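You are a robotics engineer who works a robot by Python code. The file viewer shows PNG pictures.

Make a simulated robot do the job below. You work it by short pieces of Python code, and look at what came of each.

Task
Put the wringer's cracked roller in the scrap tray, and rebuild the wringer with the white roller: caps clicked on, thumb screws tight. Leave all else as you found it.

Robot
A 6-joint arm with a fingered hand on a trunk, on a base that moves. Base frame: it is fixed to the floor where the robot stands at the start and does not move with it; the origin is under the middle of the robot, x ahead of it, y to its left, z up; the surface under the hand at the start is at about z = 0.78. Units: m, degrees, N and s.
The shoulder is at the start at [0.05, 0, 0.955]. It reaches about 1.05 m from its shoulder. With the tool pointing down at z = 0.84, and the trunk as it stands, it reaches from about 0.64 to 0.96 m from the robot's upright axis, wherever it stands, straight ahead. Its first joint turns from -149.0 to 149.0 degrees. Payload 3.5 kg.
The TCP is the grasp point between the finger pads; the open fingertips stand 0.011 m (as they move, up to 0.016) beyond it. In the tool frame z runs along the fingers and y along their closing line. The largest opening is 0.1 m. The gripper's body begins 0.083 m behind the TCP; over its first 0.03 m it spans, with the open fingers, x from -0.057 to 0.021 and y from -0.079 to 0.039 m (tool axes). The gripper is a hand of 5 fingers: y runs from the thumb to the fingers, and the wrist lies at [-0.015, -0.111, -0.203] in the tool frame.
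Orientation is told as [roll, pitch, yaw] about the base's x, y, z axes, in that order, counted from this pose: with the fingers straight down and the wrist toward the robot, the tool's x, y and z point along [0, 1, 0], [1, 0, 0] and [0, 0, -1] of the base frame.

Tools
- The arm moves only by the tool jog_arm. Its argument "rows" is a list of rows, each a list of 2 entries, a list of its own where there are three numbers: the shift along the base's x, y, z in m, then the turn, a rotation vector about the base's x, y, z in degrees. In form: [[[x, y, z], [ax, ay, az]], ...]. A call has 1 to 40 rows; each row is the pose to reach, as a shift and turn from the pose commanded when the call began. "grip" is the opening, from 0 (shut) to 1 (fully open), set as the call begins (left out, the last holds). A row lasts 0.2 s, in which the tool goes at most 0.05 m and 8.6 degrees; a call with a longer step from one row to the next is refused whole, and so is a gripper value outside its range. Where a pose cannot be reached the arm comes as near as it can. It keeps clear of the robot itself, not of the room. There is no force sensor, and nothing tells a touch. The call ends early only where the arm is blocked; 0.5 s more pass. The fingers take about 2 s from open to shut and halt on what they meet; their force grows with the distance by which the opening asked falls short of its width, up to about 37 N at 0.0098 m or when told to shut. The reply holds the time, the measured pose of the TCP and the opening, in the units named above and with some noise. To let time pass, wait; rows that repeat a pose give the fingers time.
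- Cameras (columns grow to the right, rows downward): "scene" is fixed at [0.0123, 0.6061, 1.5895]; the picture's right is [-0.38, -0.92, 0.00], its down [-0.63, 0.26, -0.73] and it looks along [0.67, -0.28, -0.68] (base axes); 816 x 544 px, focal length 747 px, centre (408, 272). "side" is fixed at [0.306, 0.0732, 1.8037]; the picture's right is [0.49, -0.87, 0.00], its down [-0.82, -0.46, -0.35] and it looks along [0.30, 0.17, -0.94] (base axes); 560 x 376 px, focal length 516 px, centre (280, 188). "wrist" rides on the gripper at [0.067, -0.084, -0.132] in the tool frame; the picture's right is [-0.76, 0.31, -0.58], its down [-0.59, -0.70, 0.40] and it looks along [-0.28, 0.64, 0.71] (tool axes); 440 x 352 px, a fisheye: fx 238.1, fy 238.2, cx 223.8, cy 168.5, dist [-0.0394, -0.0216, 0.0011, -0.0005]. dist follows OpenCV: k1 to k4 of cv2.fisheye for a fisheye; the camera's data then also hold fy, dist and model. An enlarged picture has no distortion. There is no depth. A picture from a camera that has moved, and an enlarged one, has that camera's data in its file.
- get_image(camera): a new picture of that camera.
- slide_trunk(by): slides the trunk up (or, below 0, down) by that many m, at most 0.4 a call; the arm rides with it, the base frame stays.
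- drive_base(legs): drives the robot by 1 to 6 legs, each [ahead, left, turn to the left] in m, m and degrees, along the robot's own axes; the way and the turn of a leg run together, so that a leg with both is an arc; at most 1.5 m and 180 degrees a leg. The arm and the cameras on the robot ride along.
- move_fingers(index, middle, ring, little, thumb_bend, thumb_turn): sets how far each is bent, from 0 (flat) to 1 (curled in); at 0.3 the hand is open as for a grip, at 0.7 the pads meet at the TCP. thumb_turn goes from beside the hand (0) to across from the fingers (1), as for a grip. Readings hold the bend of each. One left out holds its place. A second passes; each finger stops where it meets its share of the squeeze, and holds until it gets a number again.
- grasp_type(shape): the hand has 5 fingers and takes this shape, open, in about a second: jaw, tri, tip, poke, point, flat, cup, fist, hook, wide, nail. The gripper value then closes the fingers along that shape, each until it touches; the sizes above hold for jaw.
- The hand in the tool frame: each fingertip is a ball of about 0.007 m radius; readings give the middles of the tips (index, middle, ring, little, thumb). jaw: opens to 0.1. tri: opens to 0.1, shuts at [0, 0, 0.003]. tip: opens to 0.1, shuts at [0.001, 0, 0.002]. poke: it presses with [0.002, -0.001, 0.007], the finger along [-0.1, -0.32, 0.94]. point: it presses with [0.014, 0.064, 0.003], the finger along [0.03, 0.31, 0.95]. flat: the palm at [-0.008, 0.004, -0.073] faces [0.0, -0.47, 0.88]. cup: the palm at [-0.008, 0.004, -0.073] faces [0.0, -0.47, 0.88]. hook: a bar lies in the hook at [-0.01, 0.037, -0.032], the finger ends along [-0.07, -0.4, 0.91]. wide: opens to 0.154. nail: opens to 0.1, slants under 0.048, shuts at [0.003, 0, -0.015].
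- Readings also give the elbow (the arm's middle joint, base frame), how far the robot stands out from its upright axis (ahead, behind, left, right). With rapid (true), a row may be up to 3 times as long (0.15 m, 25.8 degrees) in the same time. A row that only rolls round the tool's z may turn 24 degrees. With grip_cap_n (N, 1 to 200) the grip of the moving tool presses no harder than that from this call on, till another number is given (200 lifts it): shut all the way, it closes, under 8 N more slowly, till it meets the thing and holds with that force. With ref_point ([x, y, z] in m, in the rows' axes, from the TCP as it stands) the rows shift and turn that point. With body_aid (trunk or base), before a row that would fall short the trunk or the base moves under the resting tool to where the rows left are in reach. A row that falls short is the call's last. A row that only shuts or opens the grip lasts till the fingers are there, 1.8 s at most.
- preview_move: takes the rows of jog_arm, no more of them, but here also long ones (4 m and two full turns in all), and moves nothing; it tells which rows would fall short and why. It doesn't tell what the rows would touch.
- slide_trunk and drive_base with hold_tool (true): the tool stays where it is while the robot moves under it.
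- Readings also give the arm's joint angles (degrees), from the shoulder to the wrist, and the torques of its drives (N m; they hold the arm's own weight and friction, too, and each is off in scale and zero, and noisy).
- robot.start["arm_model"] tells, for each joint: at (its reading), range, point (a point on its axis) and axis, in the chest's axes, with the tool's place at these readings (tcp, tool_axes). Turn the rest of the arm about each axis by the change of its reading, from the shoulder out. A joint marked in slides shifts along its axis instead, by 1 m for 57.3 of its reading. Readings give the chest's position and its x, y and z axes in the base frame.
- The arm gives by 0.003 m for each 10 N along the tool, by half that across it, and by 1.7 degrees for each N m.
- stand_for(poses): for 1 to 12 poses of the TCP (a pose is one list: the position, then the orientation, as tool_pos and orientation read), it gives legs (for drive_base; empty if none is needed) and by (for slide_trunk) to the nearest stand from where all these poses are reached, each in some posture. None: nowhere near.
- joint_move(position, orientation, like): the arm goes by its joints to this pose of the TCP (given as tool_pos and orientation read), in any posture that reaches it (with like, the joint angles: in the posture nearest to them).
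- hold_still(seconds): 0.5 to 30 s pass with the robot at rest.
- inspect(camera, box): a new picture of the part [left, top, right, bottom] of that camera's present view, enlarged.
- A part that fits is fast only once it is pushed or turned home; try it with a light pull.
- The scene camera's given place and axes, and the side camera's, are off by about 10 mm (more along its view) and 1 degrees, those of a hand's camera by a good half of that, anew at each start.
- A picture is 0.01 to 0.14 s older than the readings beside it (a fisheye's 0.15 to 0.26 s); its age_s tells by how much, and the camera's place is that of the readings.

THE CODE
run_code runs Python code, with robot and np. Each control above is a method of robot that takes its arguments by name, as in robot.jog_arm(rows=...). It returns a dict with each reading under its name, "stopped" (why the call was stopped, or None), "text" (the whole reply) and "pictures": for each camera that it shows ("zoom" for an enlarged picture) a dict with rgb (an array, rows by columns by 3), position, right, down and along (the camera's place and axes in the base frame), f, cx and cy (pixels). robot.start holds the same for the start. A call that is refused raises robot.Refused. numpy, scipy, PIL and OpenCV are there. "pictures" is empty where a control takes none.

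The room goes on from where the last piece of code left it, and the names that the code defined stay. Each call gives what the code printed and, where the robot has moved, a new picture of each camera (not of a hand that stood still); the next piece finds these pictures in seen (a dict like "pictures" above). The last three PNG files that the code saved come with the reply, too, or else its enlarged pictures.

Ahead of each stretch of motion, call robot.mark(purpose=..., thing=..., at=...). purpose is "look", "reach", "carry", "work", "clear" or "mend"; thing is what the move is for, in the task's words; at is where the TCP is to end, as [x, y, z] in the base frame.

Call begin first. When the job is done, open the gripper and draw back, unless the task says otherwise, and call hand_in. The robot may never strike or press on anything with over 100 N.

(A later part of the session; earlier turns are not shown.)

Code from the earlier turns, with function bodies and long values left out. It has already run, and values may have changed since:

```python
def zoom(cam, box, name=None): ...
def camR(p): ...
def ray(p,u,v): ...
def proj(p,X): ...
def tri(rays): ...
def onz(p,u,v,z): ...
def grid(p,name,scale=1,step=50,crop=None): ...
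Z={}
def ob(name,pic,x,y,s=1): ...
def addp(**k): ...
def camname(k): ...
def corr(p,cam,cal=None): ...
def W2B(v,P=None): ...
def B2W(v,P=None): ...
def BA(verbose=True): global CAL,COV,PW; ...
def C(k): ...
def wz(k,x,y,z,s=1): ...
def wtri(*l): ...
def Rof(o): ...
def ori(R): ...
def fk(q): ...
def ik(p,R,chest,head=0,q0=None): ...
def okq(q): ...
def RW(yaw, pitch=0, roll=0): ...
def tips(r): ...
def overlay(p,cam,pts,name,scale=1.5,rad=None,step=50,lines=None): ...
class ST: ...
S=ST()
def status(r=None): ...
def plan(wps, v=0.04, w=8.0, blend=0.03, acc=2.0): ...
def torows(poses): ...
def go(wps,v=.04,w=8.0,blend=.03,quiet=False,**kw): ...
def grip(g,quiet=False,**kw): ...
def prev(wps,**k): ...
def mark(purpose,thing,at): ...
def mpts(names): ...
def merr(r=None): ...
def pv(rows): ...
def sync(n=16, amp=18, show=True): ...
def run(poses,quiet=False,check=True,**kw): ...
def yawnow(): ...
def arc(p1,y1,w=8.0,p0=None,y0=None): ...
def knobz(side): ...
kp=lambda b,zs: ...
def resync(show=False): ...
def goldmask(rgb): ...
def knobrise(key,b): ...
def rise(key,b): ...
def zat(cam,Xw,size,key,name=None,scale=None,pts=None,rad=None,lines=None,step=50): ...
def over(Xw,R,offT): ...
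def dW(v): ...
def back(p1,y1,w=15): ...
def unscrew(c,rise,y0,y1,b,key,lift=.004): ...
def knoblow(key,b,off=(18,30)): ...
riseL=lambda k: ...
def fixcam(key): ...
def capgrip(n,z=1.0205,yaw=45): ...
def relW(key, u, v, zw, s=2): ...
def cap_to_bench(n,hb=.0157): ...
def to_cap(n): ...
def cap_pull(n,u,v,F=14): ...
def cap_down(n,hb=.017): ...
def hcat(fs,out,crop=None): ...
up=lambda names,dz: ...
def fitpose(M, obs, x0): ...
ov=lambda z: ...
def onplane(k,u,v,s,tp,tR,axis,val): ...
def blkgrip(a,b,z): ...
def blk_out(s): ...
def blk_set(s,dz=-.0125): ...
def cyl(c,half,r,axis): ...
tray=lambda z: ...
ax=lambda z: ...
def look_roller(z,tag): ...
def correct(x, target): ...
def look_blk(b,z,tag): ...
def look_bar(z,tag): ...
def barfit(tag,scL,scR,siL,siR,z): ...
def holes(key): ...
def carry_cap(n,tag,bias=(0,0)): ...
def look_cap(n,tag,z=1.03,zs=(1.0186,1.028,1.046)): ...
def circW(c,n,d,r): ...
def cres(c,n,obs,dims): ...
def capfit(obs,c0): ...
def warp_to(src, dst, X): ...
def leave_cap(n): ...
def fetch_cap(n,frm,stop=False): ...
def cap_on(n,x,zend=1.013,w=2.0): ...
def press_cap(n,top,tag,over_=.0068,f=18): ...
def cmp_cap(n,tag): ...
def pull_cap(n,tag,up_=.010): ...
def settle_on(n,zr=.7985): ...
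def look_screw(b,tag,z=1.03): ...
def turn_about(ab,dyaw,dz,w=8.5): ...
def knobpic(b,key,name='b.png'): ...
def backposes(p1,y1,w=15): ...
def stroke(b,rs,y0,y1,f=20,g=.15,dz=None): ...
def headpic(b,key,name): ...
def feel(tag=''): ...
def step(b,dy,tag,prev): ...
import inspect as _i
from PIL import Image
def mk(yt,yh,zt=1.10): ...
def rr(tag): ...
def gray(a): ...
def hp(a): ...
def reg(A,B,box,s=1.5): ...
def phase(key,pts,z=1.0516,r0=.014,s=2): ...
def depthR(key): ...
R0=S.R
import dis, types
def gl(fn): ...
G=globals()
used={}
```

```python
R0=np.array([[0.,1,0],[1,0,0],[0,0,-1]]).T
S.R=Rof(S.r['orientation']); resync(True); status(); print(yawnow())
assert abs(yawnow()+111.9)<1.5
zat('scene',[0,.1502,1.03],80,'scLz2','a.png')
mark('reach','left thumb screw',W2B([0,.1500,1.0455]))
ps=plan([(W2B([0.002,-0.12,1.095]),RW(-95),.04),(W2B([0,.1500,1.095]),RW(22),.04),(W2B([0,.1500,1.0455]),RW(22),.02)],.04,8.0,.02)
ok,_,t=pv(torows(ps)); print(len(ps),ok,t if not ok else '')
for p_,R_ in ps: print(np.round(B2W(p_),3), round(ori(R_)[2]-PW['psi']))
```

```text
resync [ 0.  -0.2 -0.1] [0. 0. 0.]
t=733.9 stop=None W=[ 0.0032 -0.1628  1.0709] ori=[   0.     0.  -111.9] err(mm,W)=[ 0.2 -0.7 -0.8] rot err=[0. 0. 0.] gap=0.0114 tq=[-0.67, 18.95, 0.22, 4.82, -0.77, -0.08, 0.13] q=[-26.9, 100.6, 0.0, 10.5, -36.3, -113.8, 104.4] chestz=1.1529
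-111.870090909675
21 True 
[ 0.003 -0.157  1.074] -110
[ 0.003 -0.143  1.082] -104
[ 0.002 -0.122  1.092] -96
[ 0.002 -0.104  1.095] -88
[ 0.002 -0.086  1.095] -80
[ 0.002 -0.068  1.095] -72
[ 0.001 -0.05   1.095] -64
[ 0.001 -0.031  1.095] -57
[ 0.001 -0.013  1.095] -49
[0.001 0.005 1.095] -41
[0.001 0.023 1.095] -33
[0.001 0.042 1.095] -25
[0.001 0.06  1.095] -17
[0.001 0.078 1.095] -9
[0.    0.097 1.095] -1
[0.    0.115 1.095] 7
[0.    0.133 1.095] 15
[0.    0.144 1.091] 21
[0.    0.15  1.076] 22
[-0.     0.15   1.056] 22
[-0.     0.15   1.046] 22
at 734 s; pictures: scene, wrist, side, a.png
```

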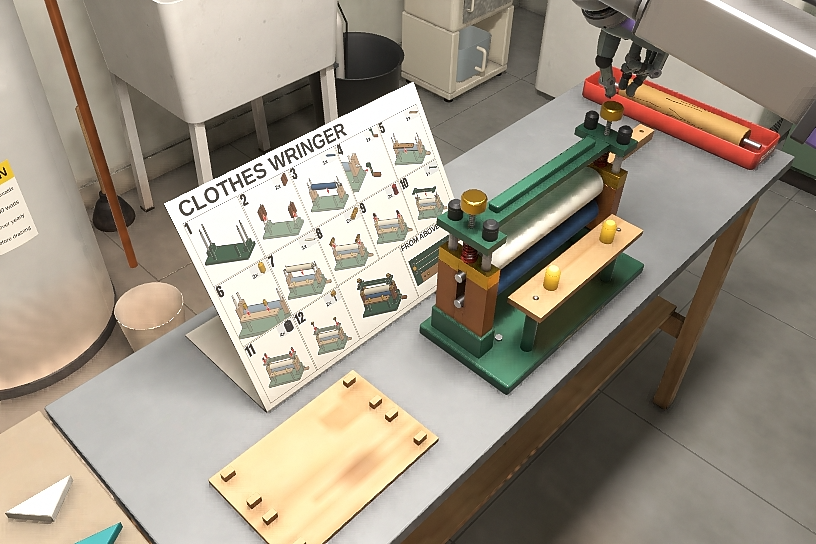

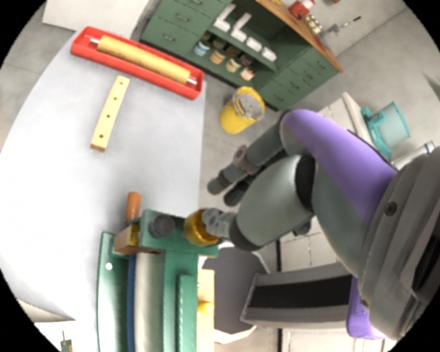

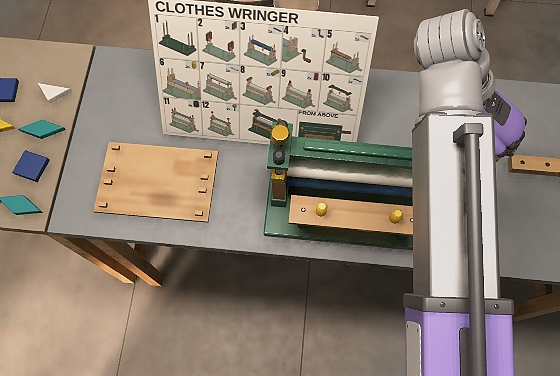

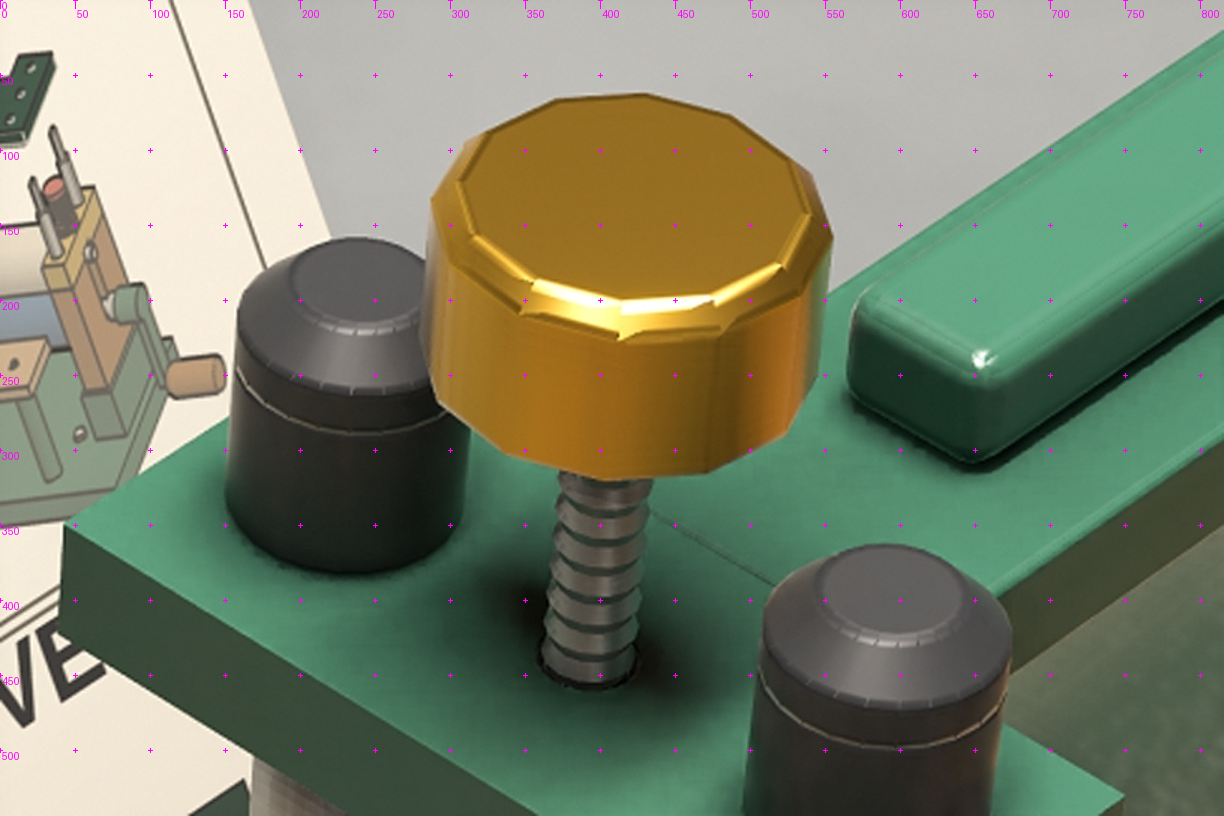

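```python
ps=plan([(W2B([0.002,-0.12,1.095]),RW(-95),.04),(W2B([0,.1503,1.095]),RW(22),.04),(W2B([0,.1503,1.0447]),RW(22),.014)],.04,8.0,.02)
run(ps,grip=.48,grip_cap_n=20)
headpic(.1502,'wV0','c.png')
```

```text
t=738.7 stop=None W=[0.0016 0.1483 1.0442] ori=[ 0.1  0.  21.9] err(mm,W)=[ 1.6 -2.  -0.5] rot err=[ 0.1  0.1 -0.1] gap=0.047 tq=[-0.04, 18.25, -0.09, 3.59, -0.01, 0.93, 0.12] q=[-43.2, 99.6, 0.0, 4.8, 1.5, -62.5, -2.3] chestz=1.1529
at 739 s; pictures: scene, wrist, side, c.png
```

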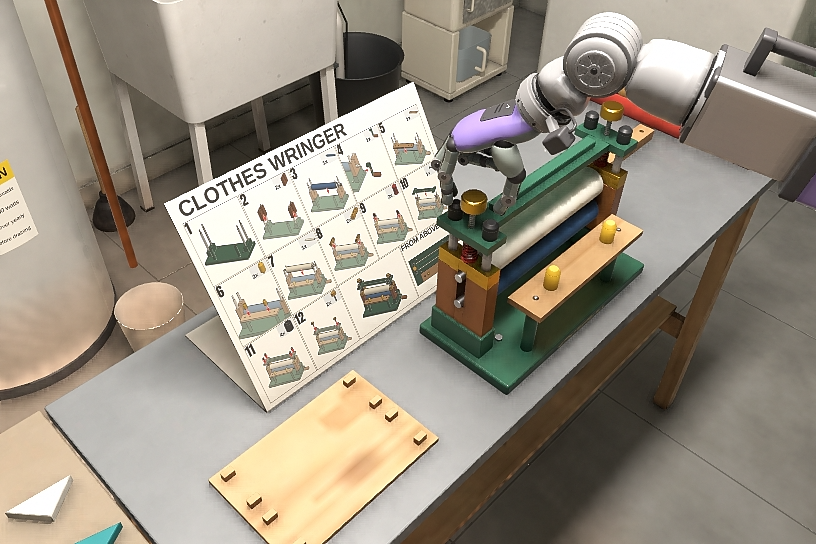

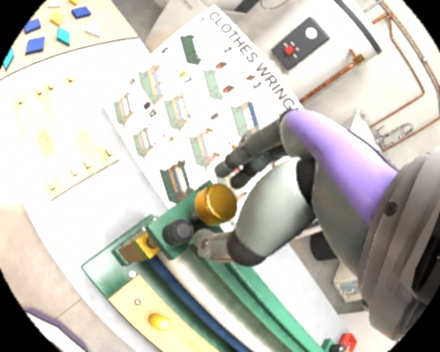

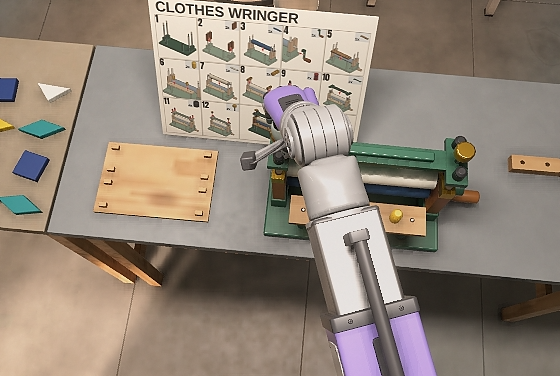

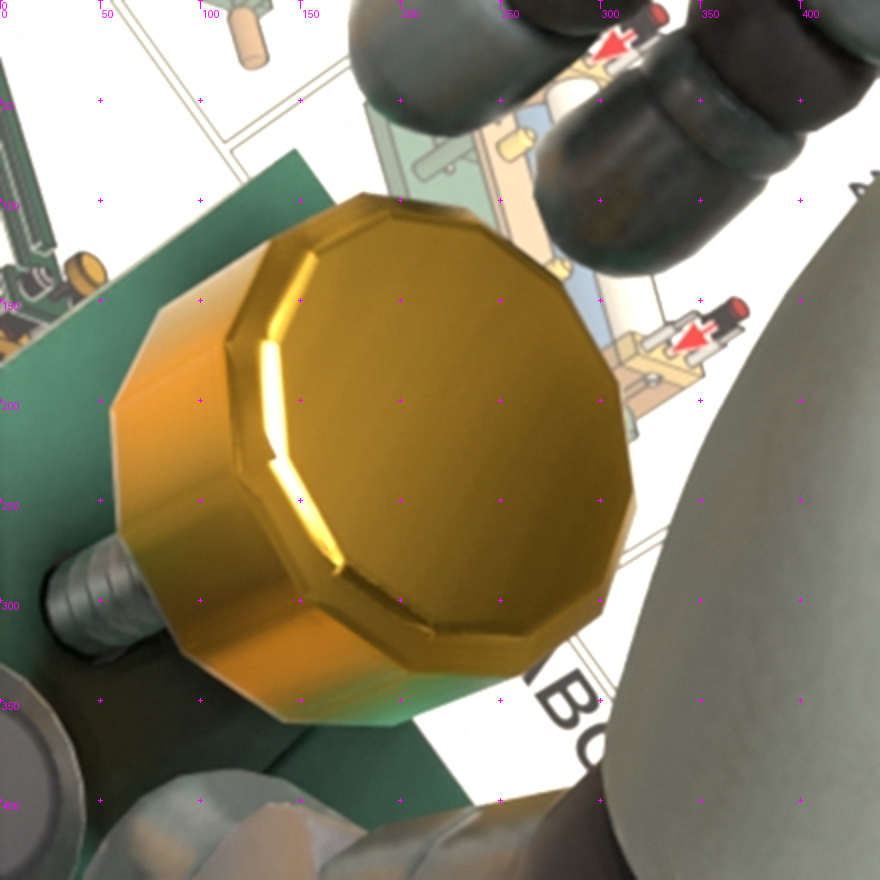

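```python
print(phase('wV0',[(391,212),(317,254),(277,341),(287,458),(345,568),(434,634),(524,634)]))
mark('work','left thumb screw',W2B([0,.151,1.0445]))
c_=S.p+dW([-0.0008,0.0016,0])
run([(c_,S.R),(c_,S.R),(c_,S.R),(c_,S.R),(c_,S.R),(c_,S.R)]+arc(c_,2.0,w=5,p0=c_,y0=22.0),grip=.16,grip_cap_n=20); feel()
headpic(.1502,'wV1','c.png'); zat('scene',[0,.1502,1.03],80,'scV1','a.png')
```

```text
(array([  0. , 150.3]), np.float64(6.0), np.float64(0.44))
t=741.2 stop=None W=[-0.0015  0.1524  1.0436] ori=[ 0.3 -0.2  2.2] err(mm,W)=[-0.7  0.5 -1.1] rot err=[ 0.4 -0.1  0.2] gap=0.0232 tq=[0.57, 19.39, -0.06, 2.61, -0.87, 0.58, 0.28] q=[-47.5, 99.6, 0.0, 4.8, -14.1, -64.9, 24.0] chestz=1.154
 yaw 2.0 j7 0.28 j5 -0.87 j6 0.58 tips x [0.0107, -0.0089, -0.0047] gap 0.0232
at 741 s; pictures: scene, wrist, side, c.png, a.png
```

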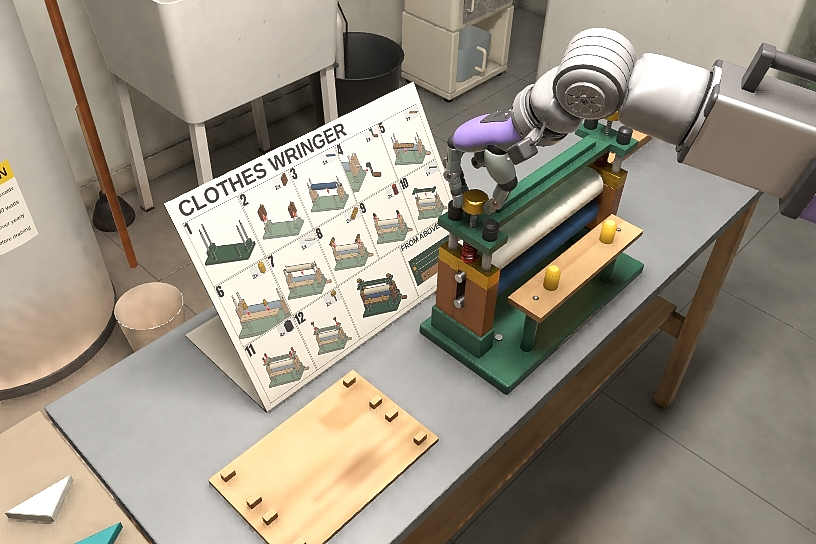

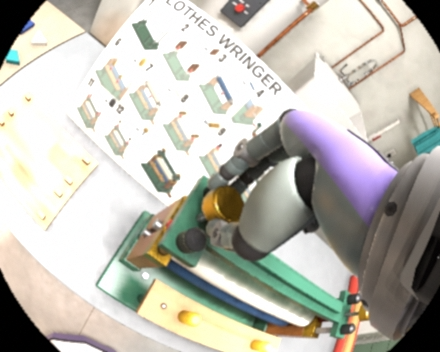

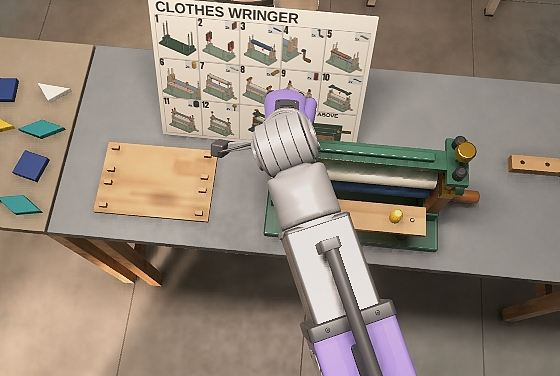

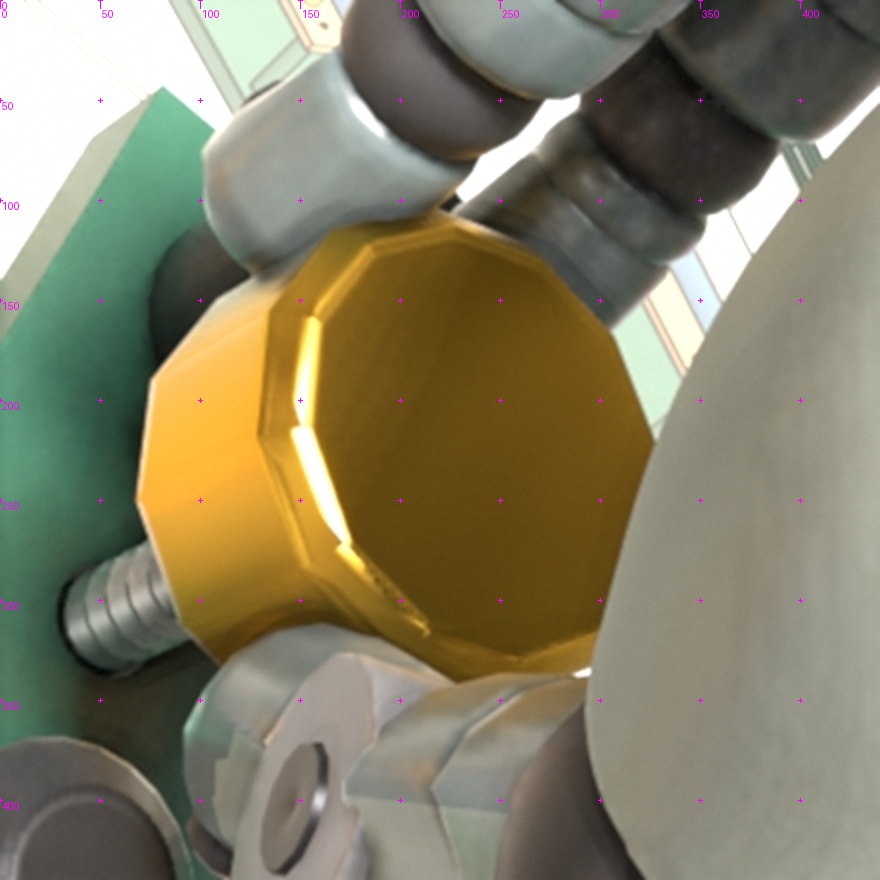

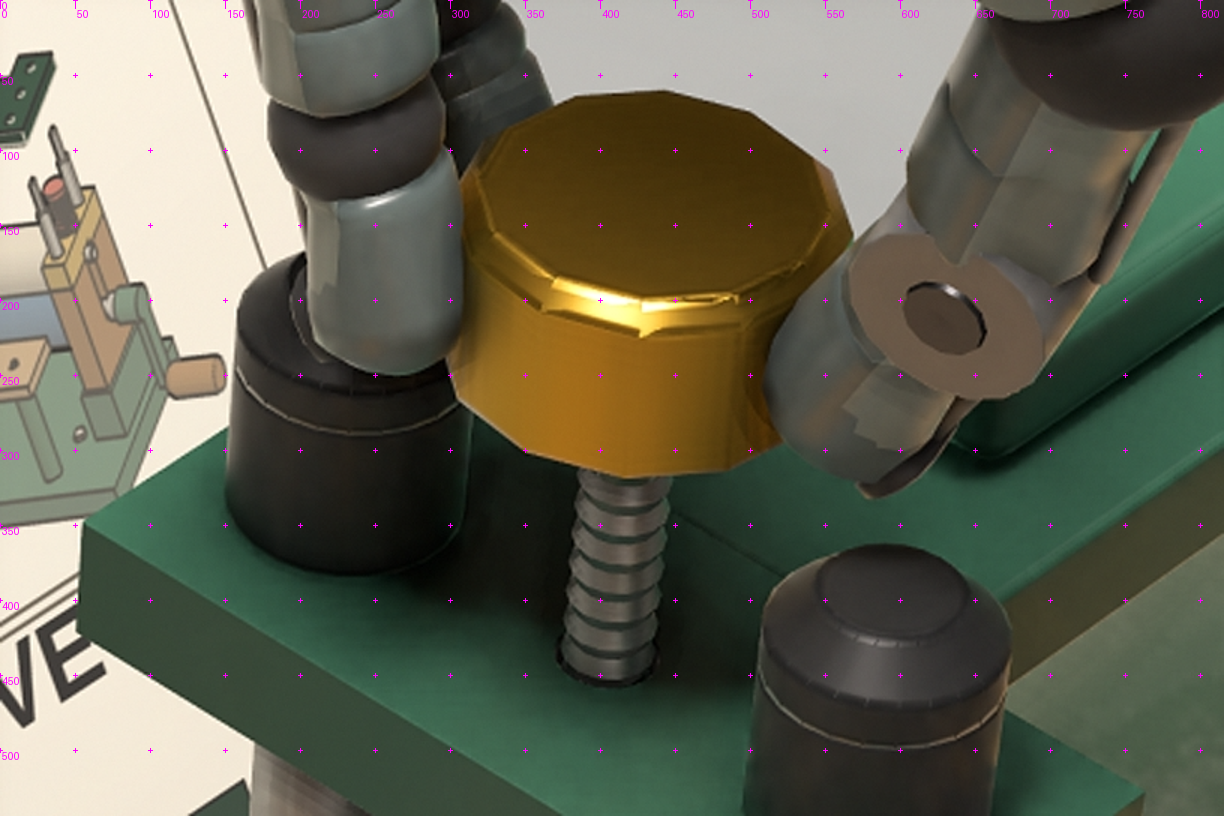

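```python
print(phase('wV1',[(450,232),(371,254),(321,320),(313,428),(352,543),(428,628),(519,657)]))
print(phase('scV1',[(477,181),(494,234),(554,278),(643,298),(737,294),(803,264),(832,213),(815,160),(751,113),(664,92),(575,98),(508,131)],s=1.5))
print(S.r['fingertips'])
for l in S.log:
    r=l[2]
    if 727<r['clock']<733: print(r['clock'],np.round(r['orientation'],1),r['finger_gap'],r['joint torques'], [r['fingertips'][j] for j in (0,1,4)])
```

```text
(array([  0.3, 147.5]), np.float64(4.5), np.float64(0.49))
(array([ -0.1, 148.8]), np.float64(6.7), np.float64(0.32))
[[0.0107, 0.0153, 0.0033], [-0.0089, 0.0205, 0.0036], [-0.0234, -0.0193, -0.0558], [-0.0325, -0.0176, -0.0632], [-0.0047, -0.019, 0.0019]]
728.5 [  0.2   0.1 -25. ] 0.0234 [0.66, 16.46, 0.51, 3.48, -1.14, 0.5, 0.17] [[0.0094, 0.0182, 0.0036], [-0.0095, 0.019, 0.0023], [0.0008, -0.021, 0.002]]
729.7 [  0.3  -0.1 -44.4] 0.0234 [1.29, 16.61, 0.54, 1.79, -1.15, -0.1, 0.2] [[0.0087, 0.0173, 0.0042], [-0.0092, 0.0193, 0.003], [-0.0024, -0.0208, 0.0022]]
731.0 [ -0.2   0.2 -65.9] 0.0234 [-0.12, 16.69, 0.12, -3.98, -0.69, -1.58, 0.08] [[0.0092, 0.0156, 0.0045], [-0.0074, 0.0207, 0.003], [-0.0014, -0.0219, 0.0021]]
732.4 [  0.1  -0.3 -88.6] 0.0169 [-9.95, 20.46, 0.04, -0.6, 1.94, -1.93, -0.28] [[0.008, 0.01, 0.002], [-0.0089, 0.0141, 0.0021], [0.0153, 0.0047, -0.0077]]
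at 741 s; pictures: none, as the robot has not moved
```

```python
print([k for k in Z if k.startswith('sc')][-45:])
overlay(Z['sc108'],'scene',None,'c1.png',1.5,None,50,None); overlay(Z['sc111'],'scene',None,'c2.png',1.5,None,50,None)
ims=[Image.open(f_).crop((450,50,850,450)).resize((800,800),Image.BICUBIC) for f_ in ('c1.png','c2.png')]
o=Image.new('RGB',(1600,800)); o.paste(ims[0],(0,0)); o.paste(ims[1],(800,0)); o.save('a.png')
overlay(Z['si108'],'side',None,'b.png',2,None,50,None)
overlay(Z['w108'],'wrist',None,'c.png',2,None,50,None)
```

```text
['sc101', 'sc102', 'scK103', 'sc104', 'sc106', 'sc107', 'sc108', 'scT0', 'scT1', 'scT1p', 'scT5', 'scT6', 'scT7', 'scT8', 'scT9', 'scT9b', 'scT9c', 'scT9d', 'scT9e', 'scRk', 'scLf', 'sc110', 'sc111', 'sc111k', 'sc112k', 'sc113k', 'sc114k', 'scU2', 'scU3', 'scU4', 'scU5', 'scU6', 'scU7', 'scU8', 'scU9a', 'scU9b', 'scU9c', 'scLz', 'scRz', 'scOR', 'scRz2', 'scRz3', 'scRz4', 'scLz2', 'scV1']
at 741 s; pictures: a.png, b.png, c.png
```

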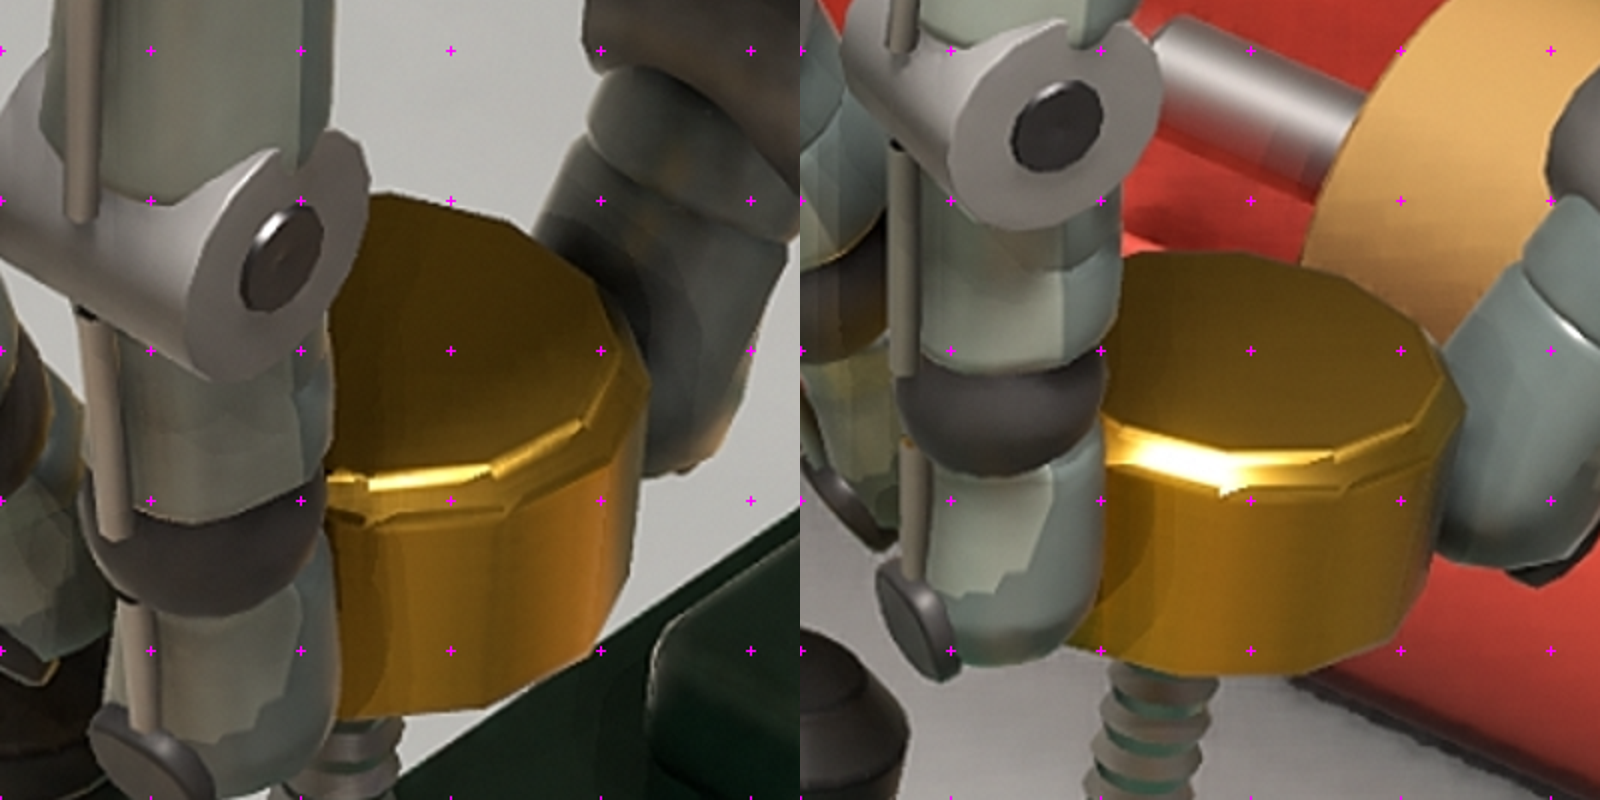

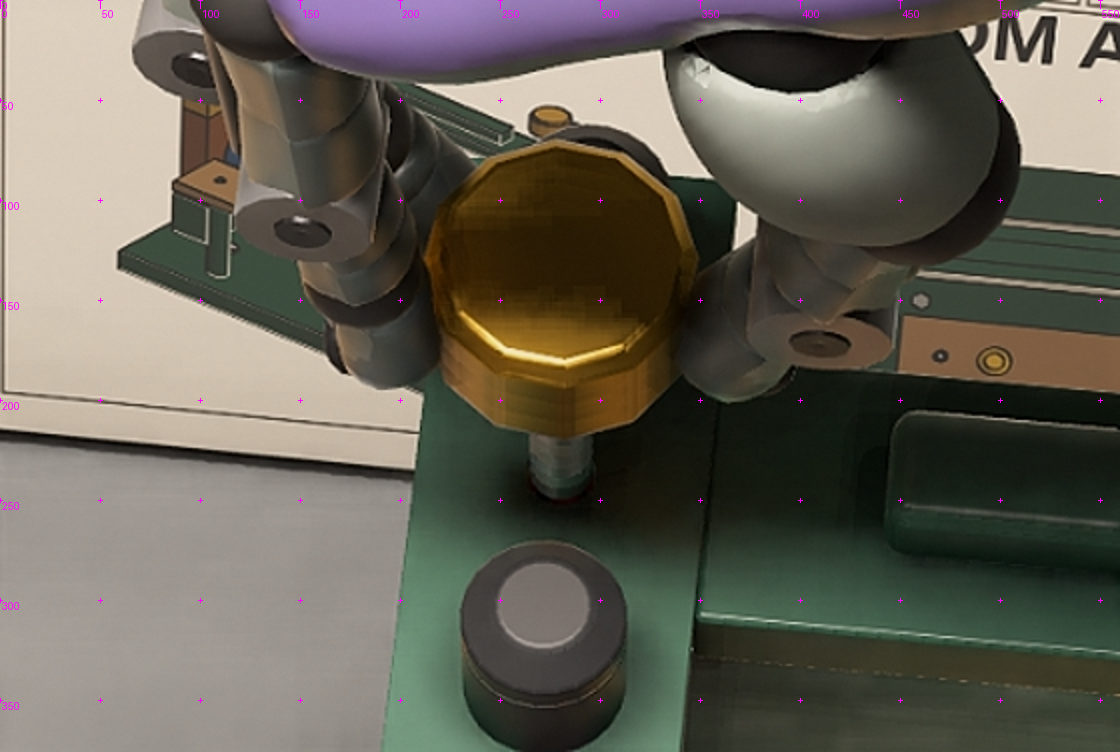

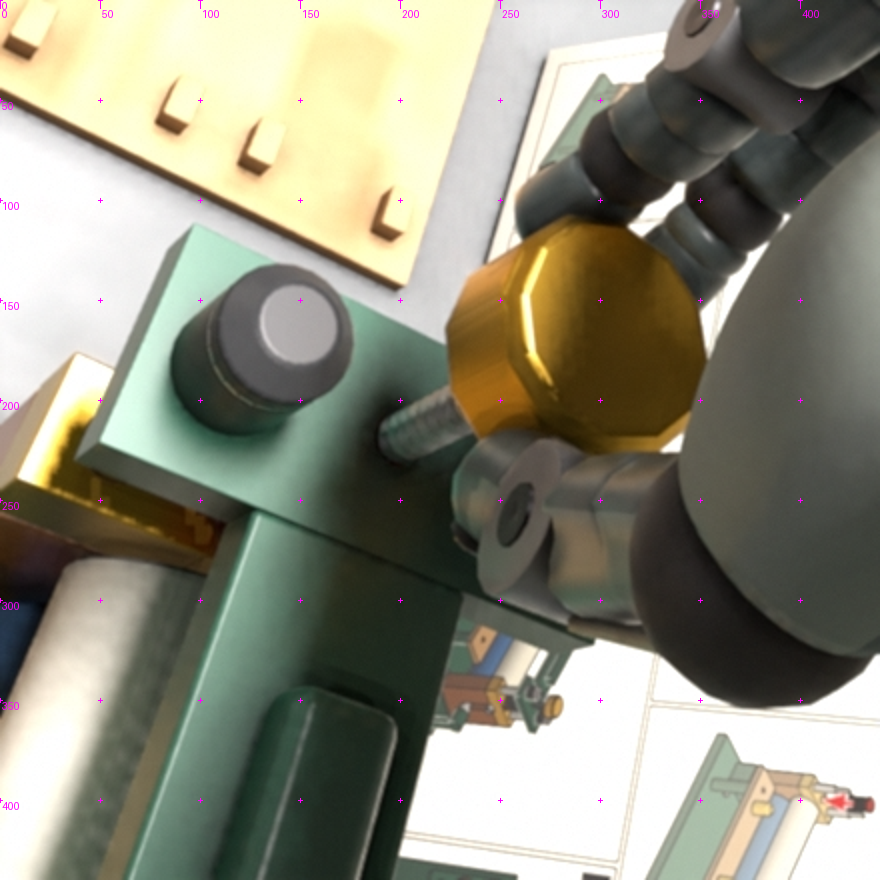

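```python
Ls=[(368,481),(490,470),(585,425),(618,357),(597,287),(508,222),(388,193)]
Rs_=[(1128,426),(1228,450),(1333,452),(1413,425),(1444,378),(1420,326),(1352,280),(1252,252),(1152,251)]
print('left start',phase('sc108',[(450+u/2,50+v/2) for u,v in Ls],z=1.0635,s=1.5))
print('right start',phase('sc111',[(450+(u-800)/2,50+v/2) for u,v in Rs_],z=1.064,s=1.5))
print('left start side',phase('si108',[(560,142),(622,156),(668,197),(684,255),(672,308),(630,346),(566,360),(503,347),(458,307),(441,252),(455,195),(498,155)],z=1.0635,s=2))
```

```text
left start (array([  0.1, 150.3]), np.float64(7.4), np.float64(0.24))
right start (array([  -0. , -152.3]), np.float64(29.5), np.float64(0.26))
left start side (array([  0.7, 150.5]), np.float64(6.2), np.float64(0.36))
at 741 s; pictures: none, as the robot has not moved
```

```python
endp=W2B([-0.07,0.10,1.20])
mark('clear','left thumb screw',endp)
grip(.48,grip_cap_n=20); resync(True)
pw_=B2W(S.p)
ps=plan([(W2B([pw_[0],pw_[1],1.11]),S.R,.025),(endp,RW(-15),.04)],.04,8.0,.025)
ok,_,t=pv(torows(ps)); print(len(ps),ok,t if not ok else '')
```

```text
t=742.9 stop=None W=[-0.0012  0.1515  1.0456] ori=[ 0.2 -0.2  2. ] err(mm,W)=[-0.4 -0.4  0.9] rot err=[ 0.3 -0.1  0. ] gap=0.0487 tq=[-0.14, 17.11, 0.01, 4.29, -0.33, 0.88, 0.05] q=[-47.6, 99.7, 0.0, 4.8, -14.3, -65.2, 24.3] chestz=1.154
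resync [0.1 0.3 0. ] [ 0.3 -0.1  0. ]
8 True
at 743 s; pictures: scene, wrist, side
```

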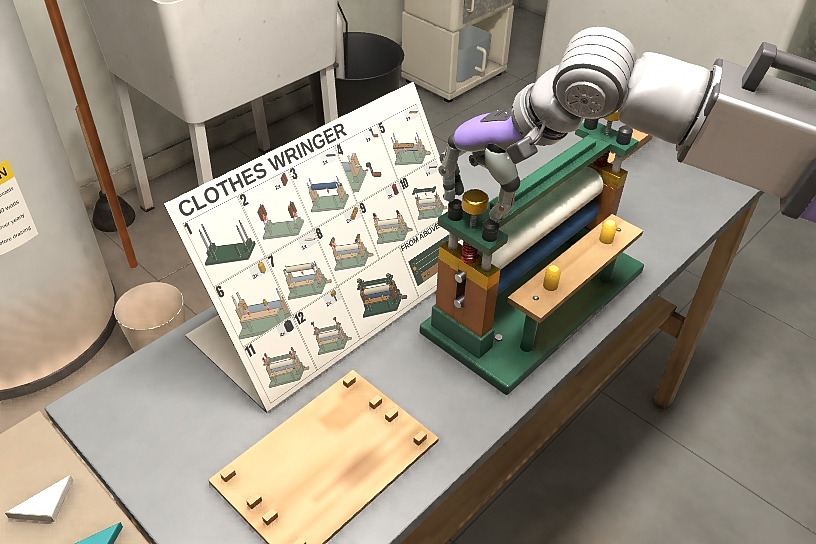

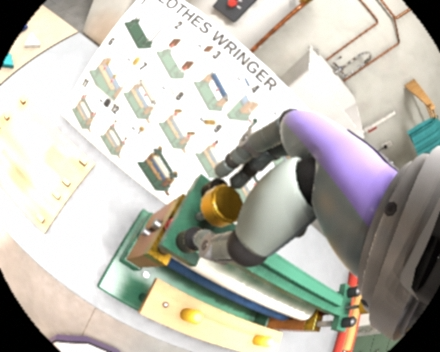

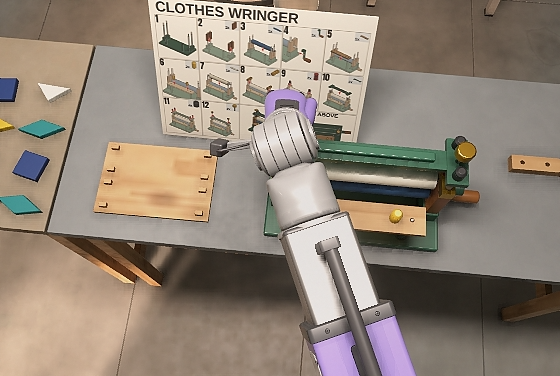

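```python
for e_,y_ in [([-0.05,-0.04,1.22],-20),([-0.03,-0.02,1.21],-15),([0,0,1.2],-10)]:
    endp=W2B(e_)
    ps=plan([(W2B([pw_[0],pw_[1],1.115]),S.R,.028),(endp,RW(y_),.04)],.04,8.0,.025)
    ok,_,t=pv(torows(ps)); print(e_,len(ps),ok,t[:150] if not ok else '')
    if ok: break
mark('clear','left thumb screw',endp)
run(ps,grip=1.0)
zat('scene',[0,.1502,1.02],110,'scFL'); zat('scene',[0,-.1502,1.02],100,'scFR')
for key,src,nm in (('scFL','scL','a.png'),('scFR','scR','b.png')):
    Z['scO']=dict(Z[key]); Z['scO']['rgb']=warp_to(src,key,None)
    overlay(Z[key],'scene',None,'c1.png',1.5,None,50,None); overlay(Z['scO'],'scene',None,'c2.png',1.5,None,50,None); hcat(['c1.png','c2.png'],nm,(200,60,1020,816))
zat('scene',[0,-0.2,0.92],420,'scAll','c.png')
```

```text
[-0.05, -0.04, 1.22] 10 True 
t=745.4 stop=None W=[-0.0489 -0.0396  1.2189] ori=[ -0.1   0.4 -20.3] err(mm,W)=[ 1.1  0.4 -1.1] rot err=[-0.1  0.4 -0.3] gap=0.0994 tq=[-1.02, 14.38, 0.48, 12.42, -0.42, 0.72, 0.08] q=[-33.2, 119.9, 0.0, 3.5, -17.5, -87.1, 25.8] chestz=1.1519
at 745 s; pictures: scene, wrist, side, a.png, b.png, c.png
```

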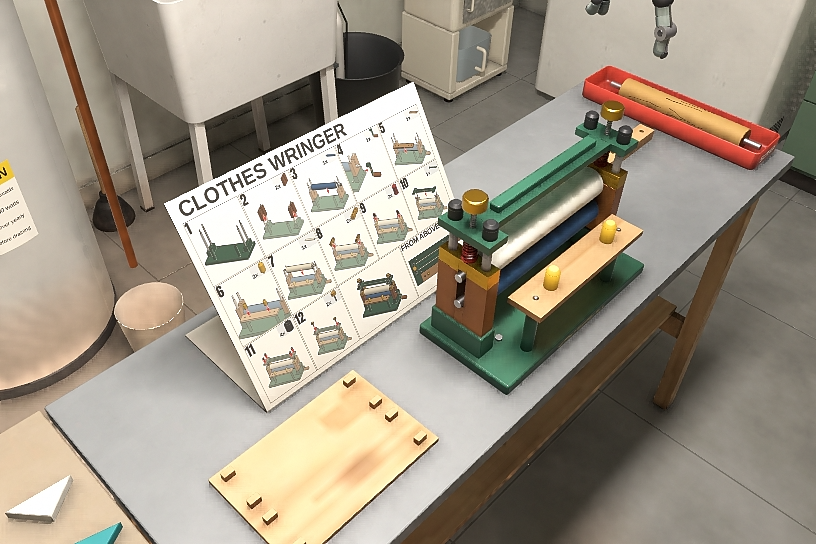

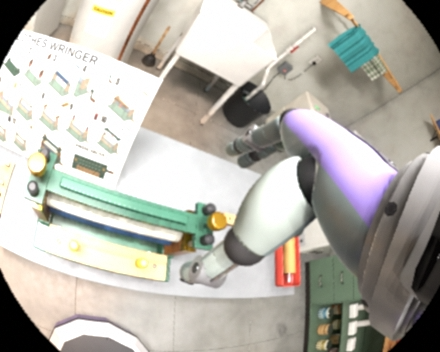

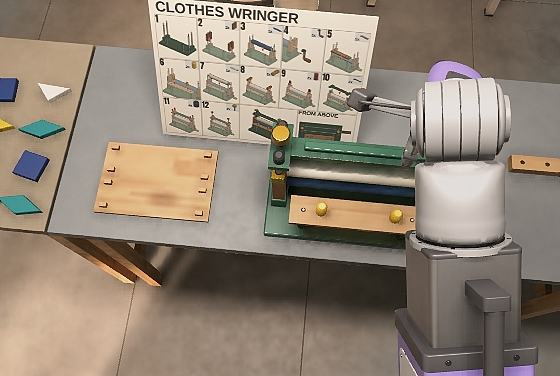

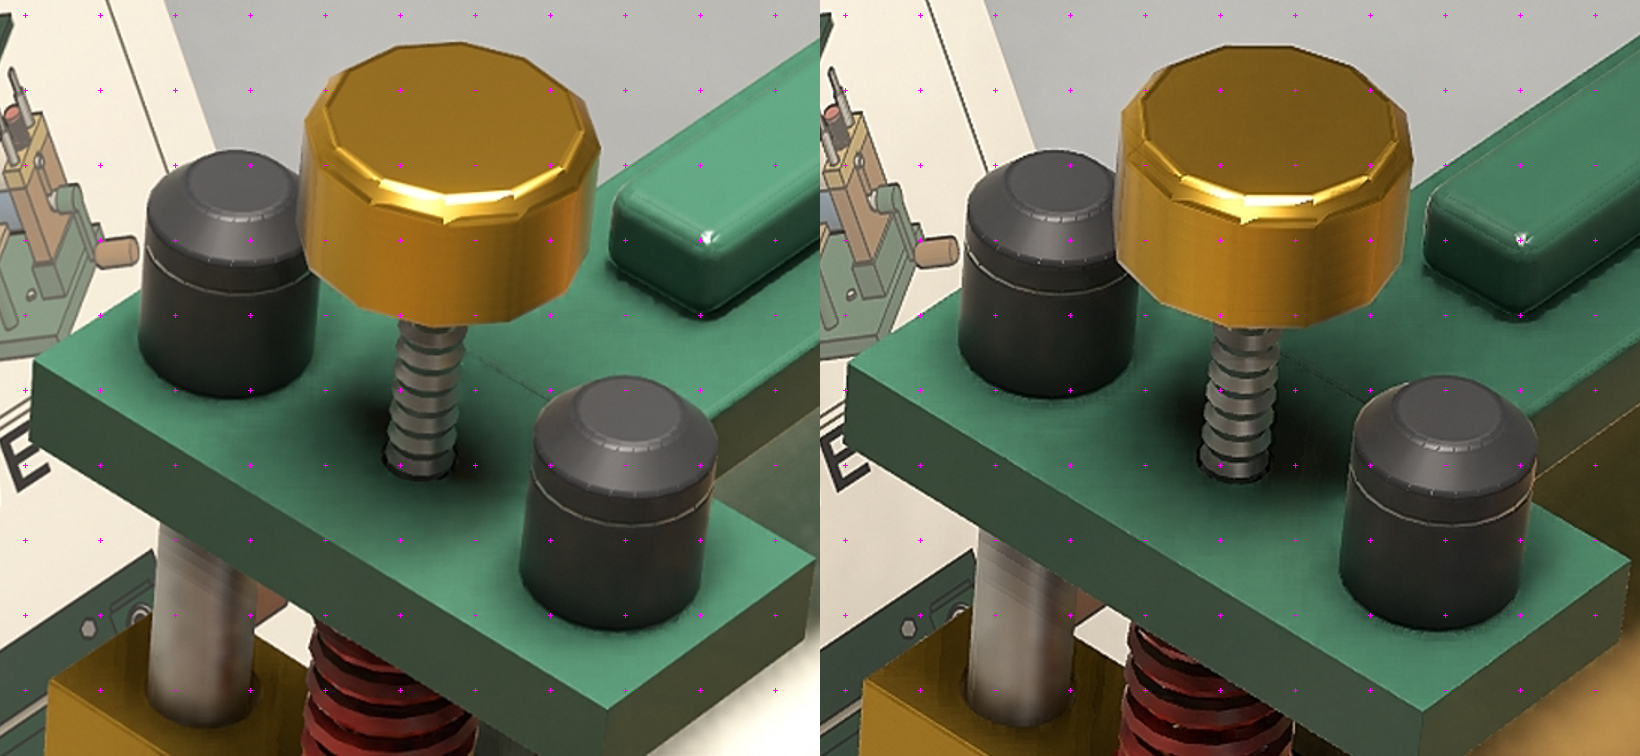

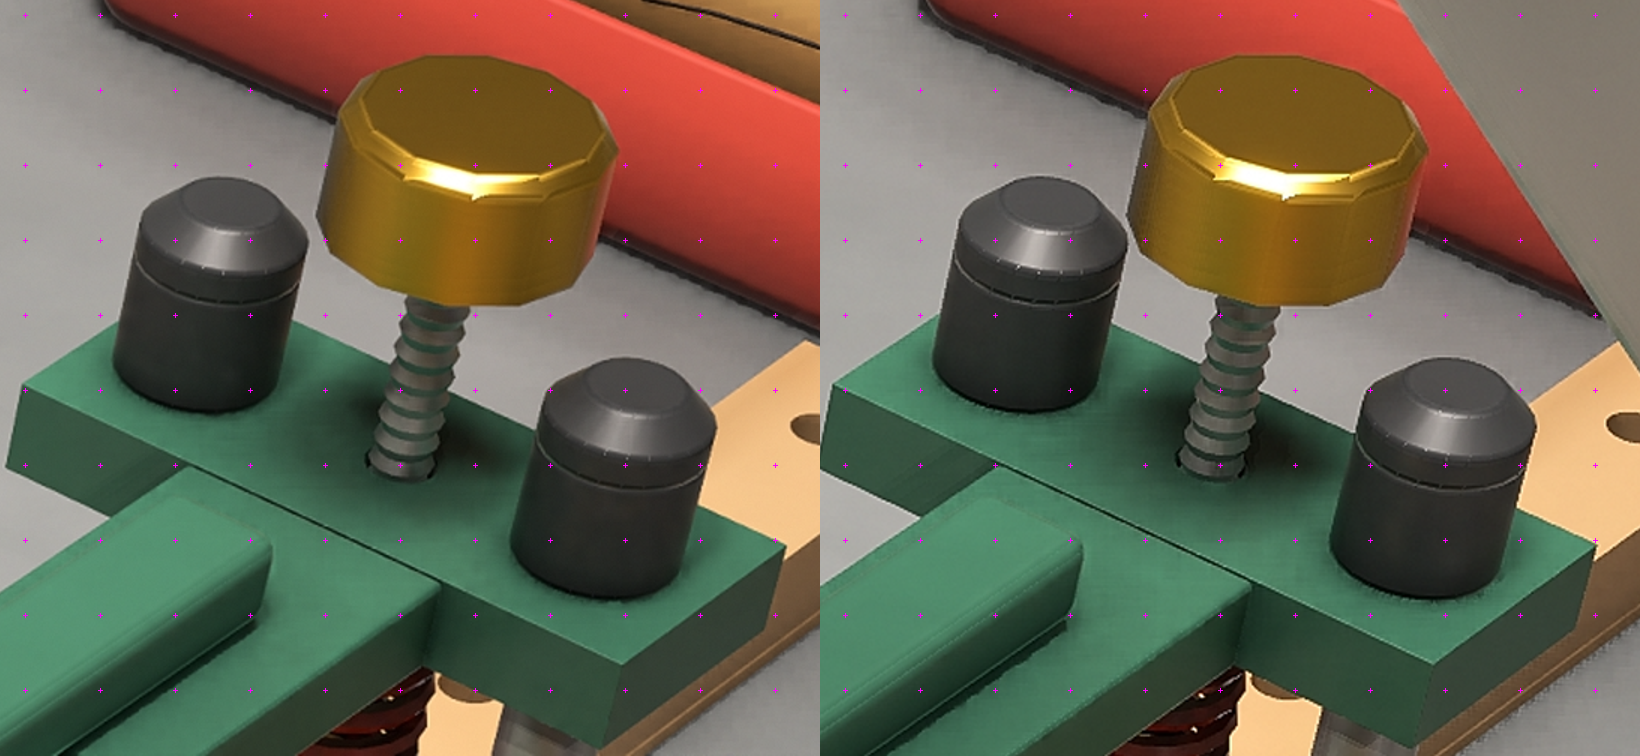

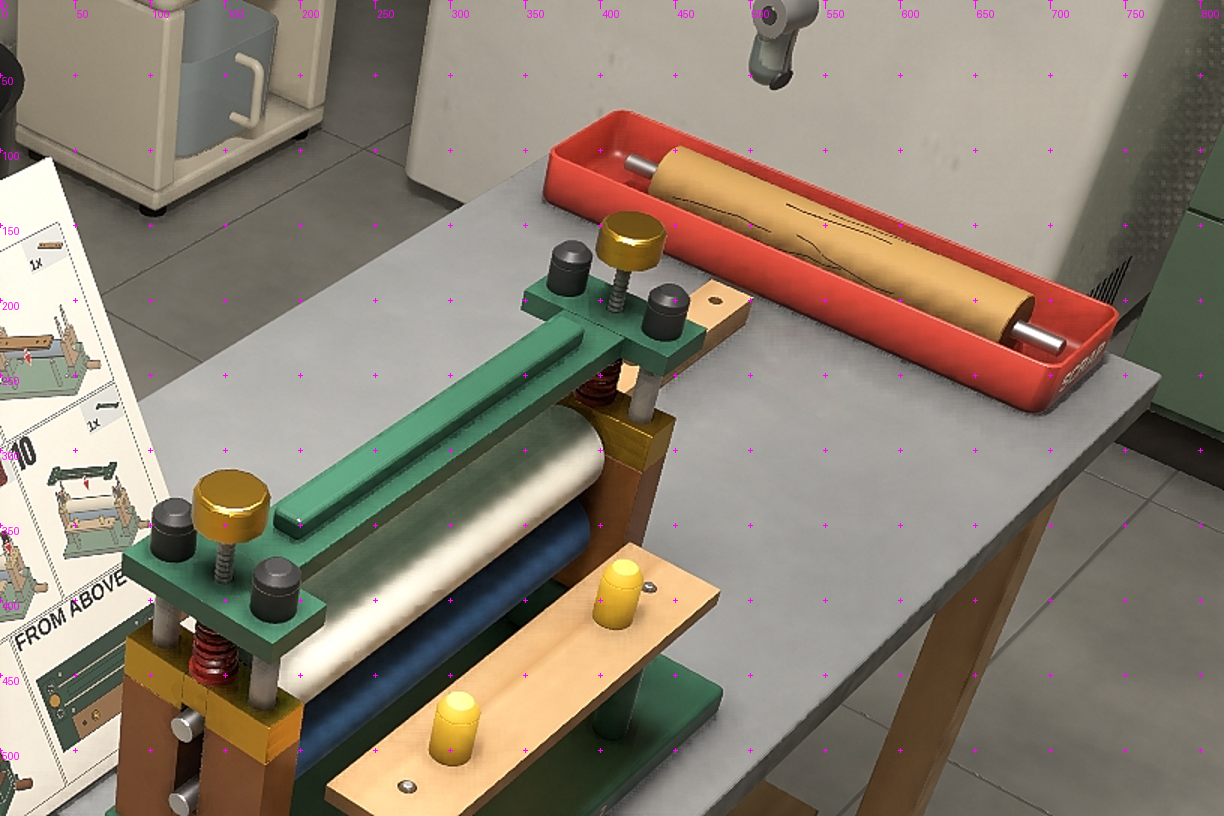

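```python
for cam,nm in (('scene','a.png'),('side','b.png')):
    a0=robot.start['pictures'][cam]['rgb']; a1=robot.get_image(camera=cam)['pictures'][cam]['rgb']
    Image.fromarray(np.hstack([a0,a1])).save(nm)
a0=robot.start['pictures']['scene']['rgb']; a1=robot.get_image(camera='scene')['pictures']['scene']['rgb']
Image.fromarray(np.dstack([a0.mean(2),a1.mean(2),a1.mean(2)]).astype('uint8')).resize((1224,816)).save('c.png')
```

```text
at 745 s; pictures: a.png, b.png, c.png
```

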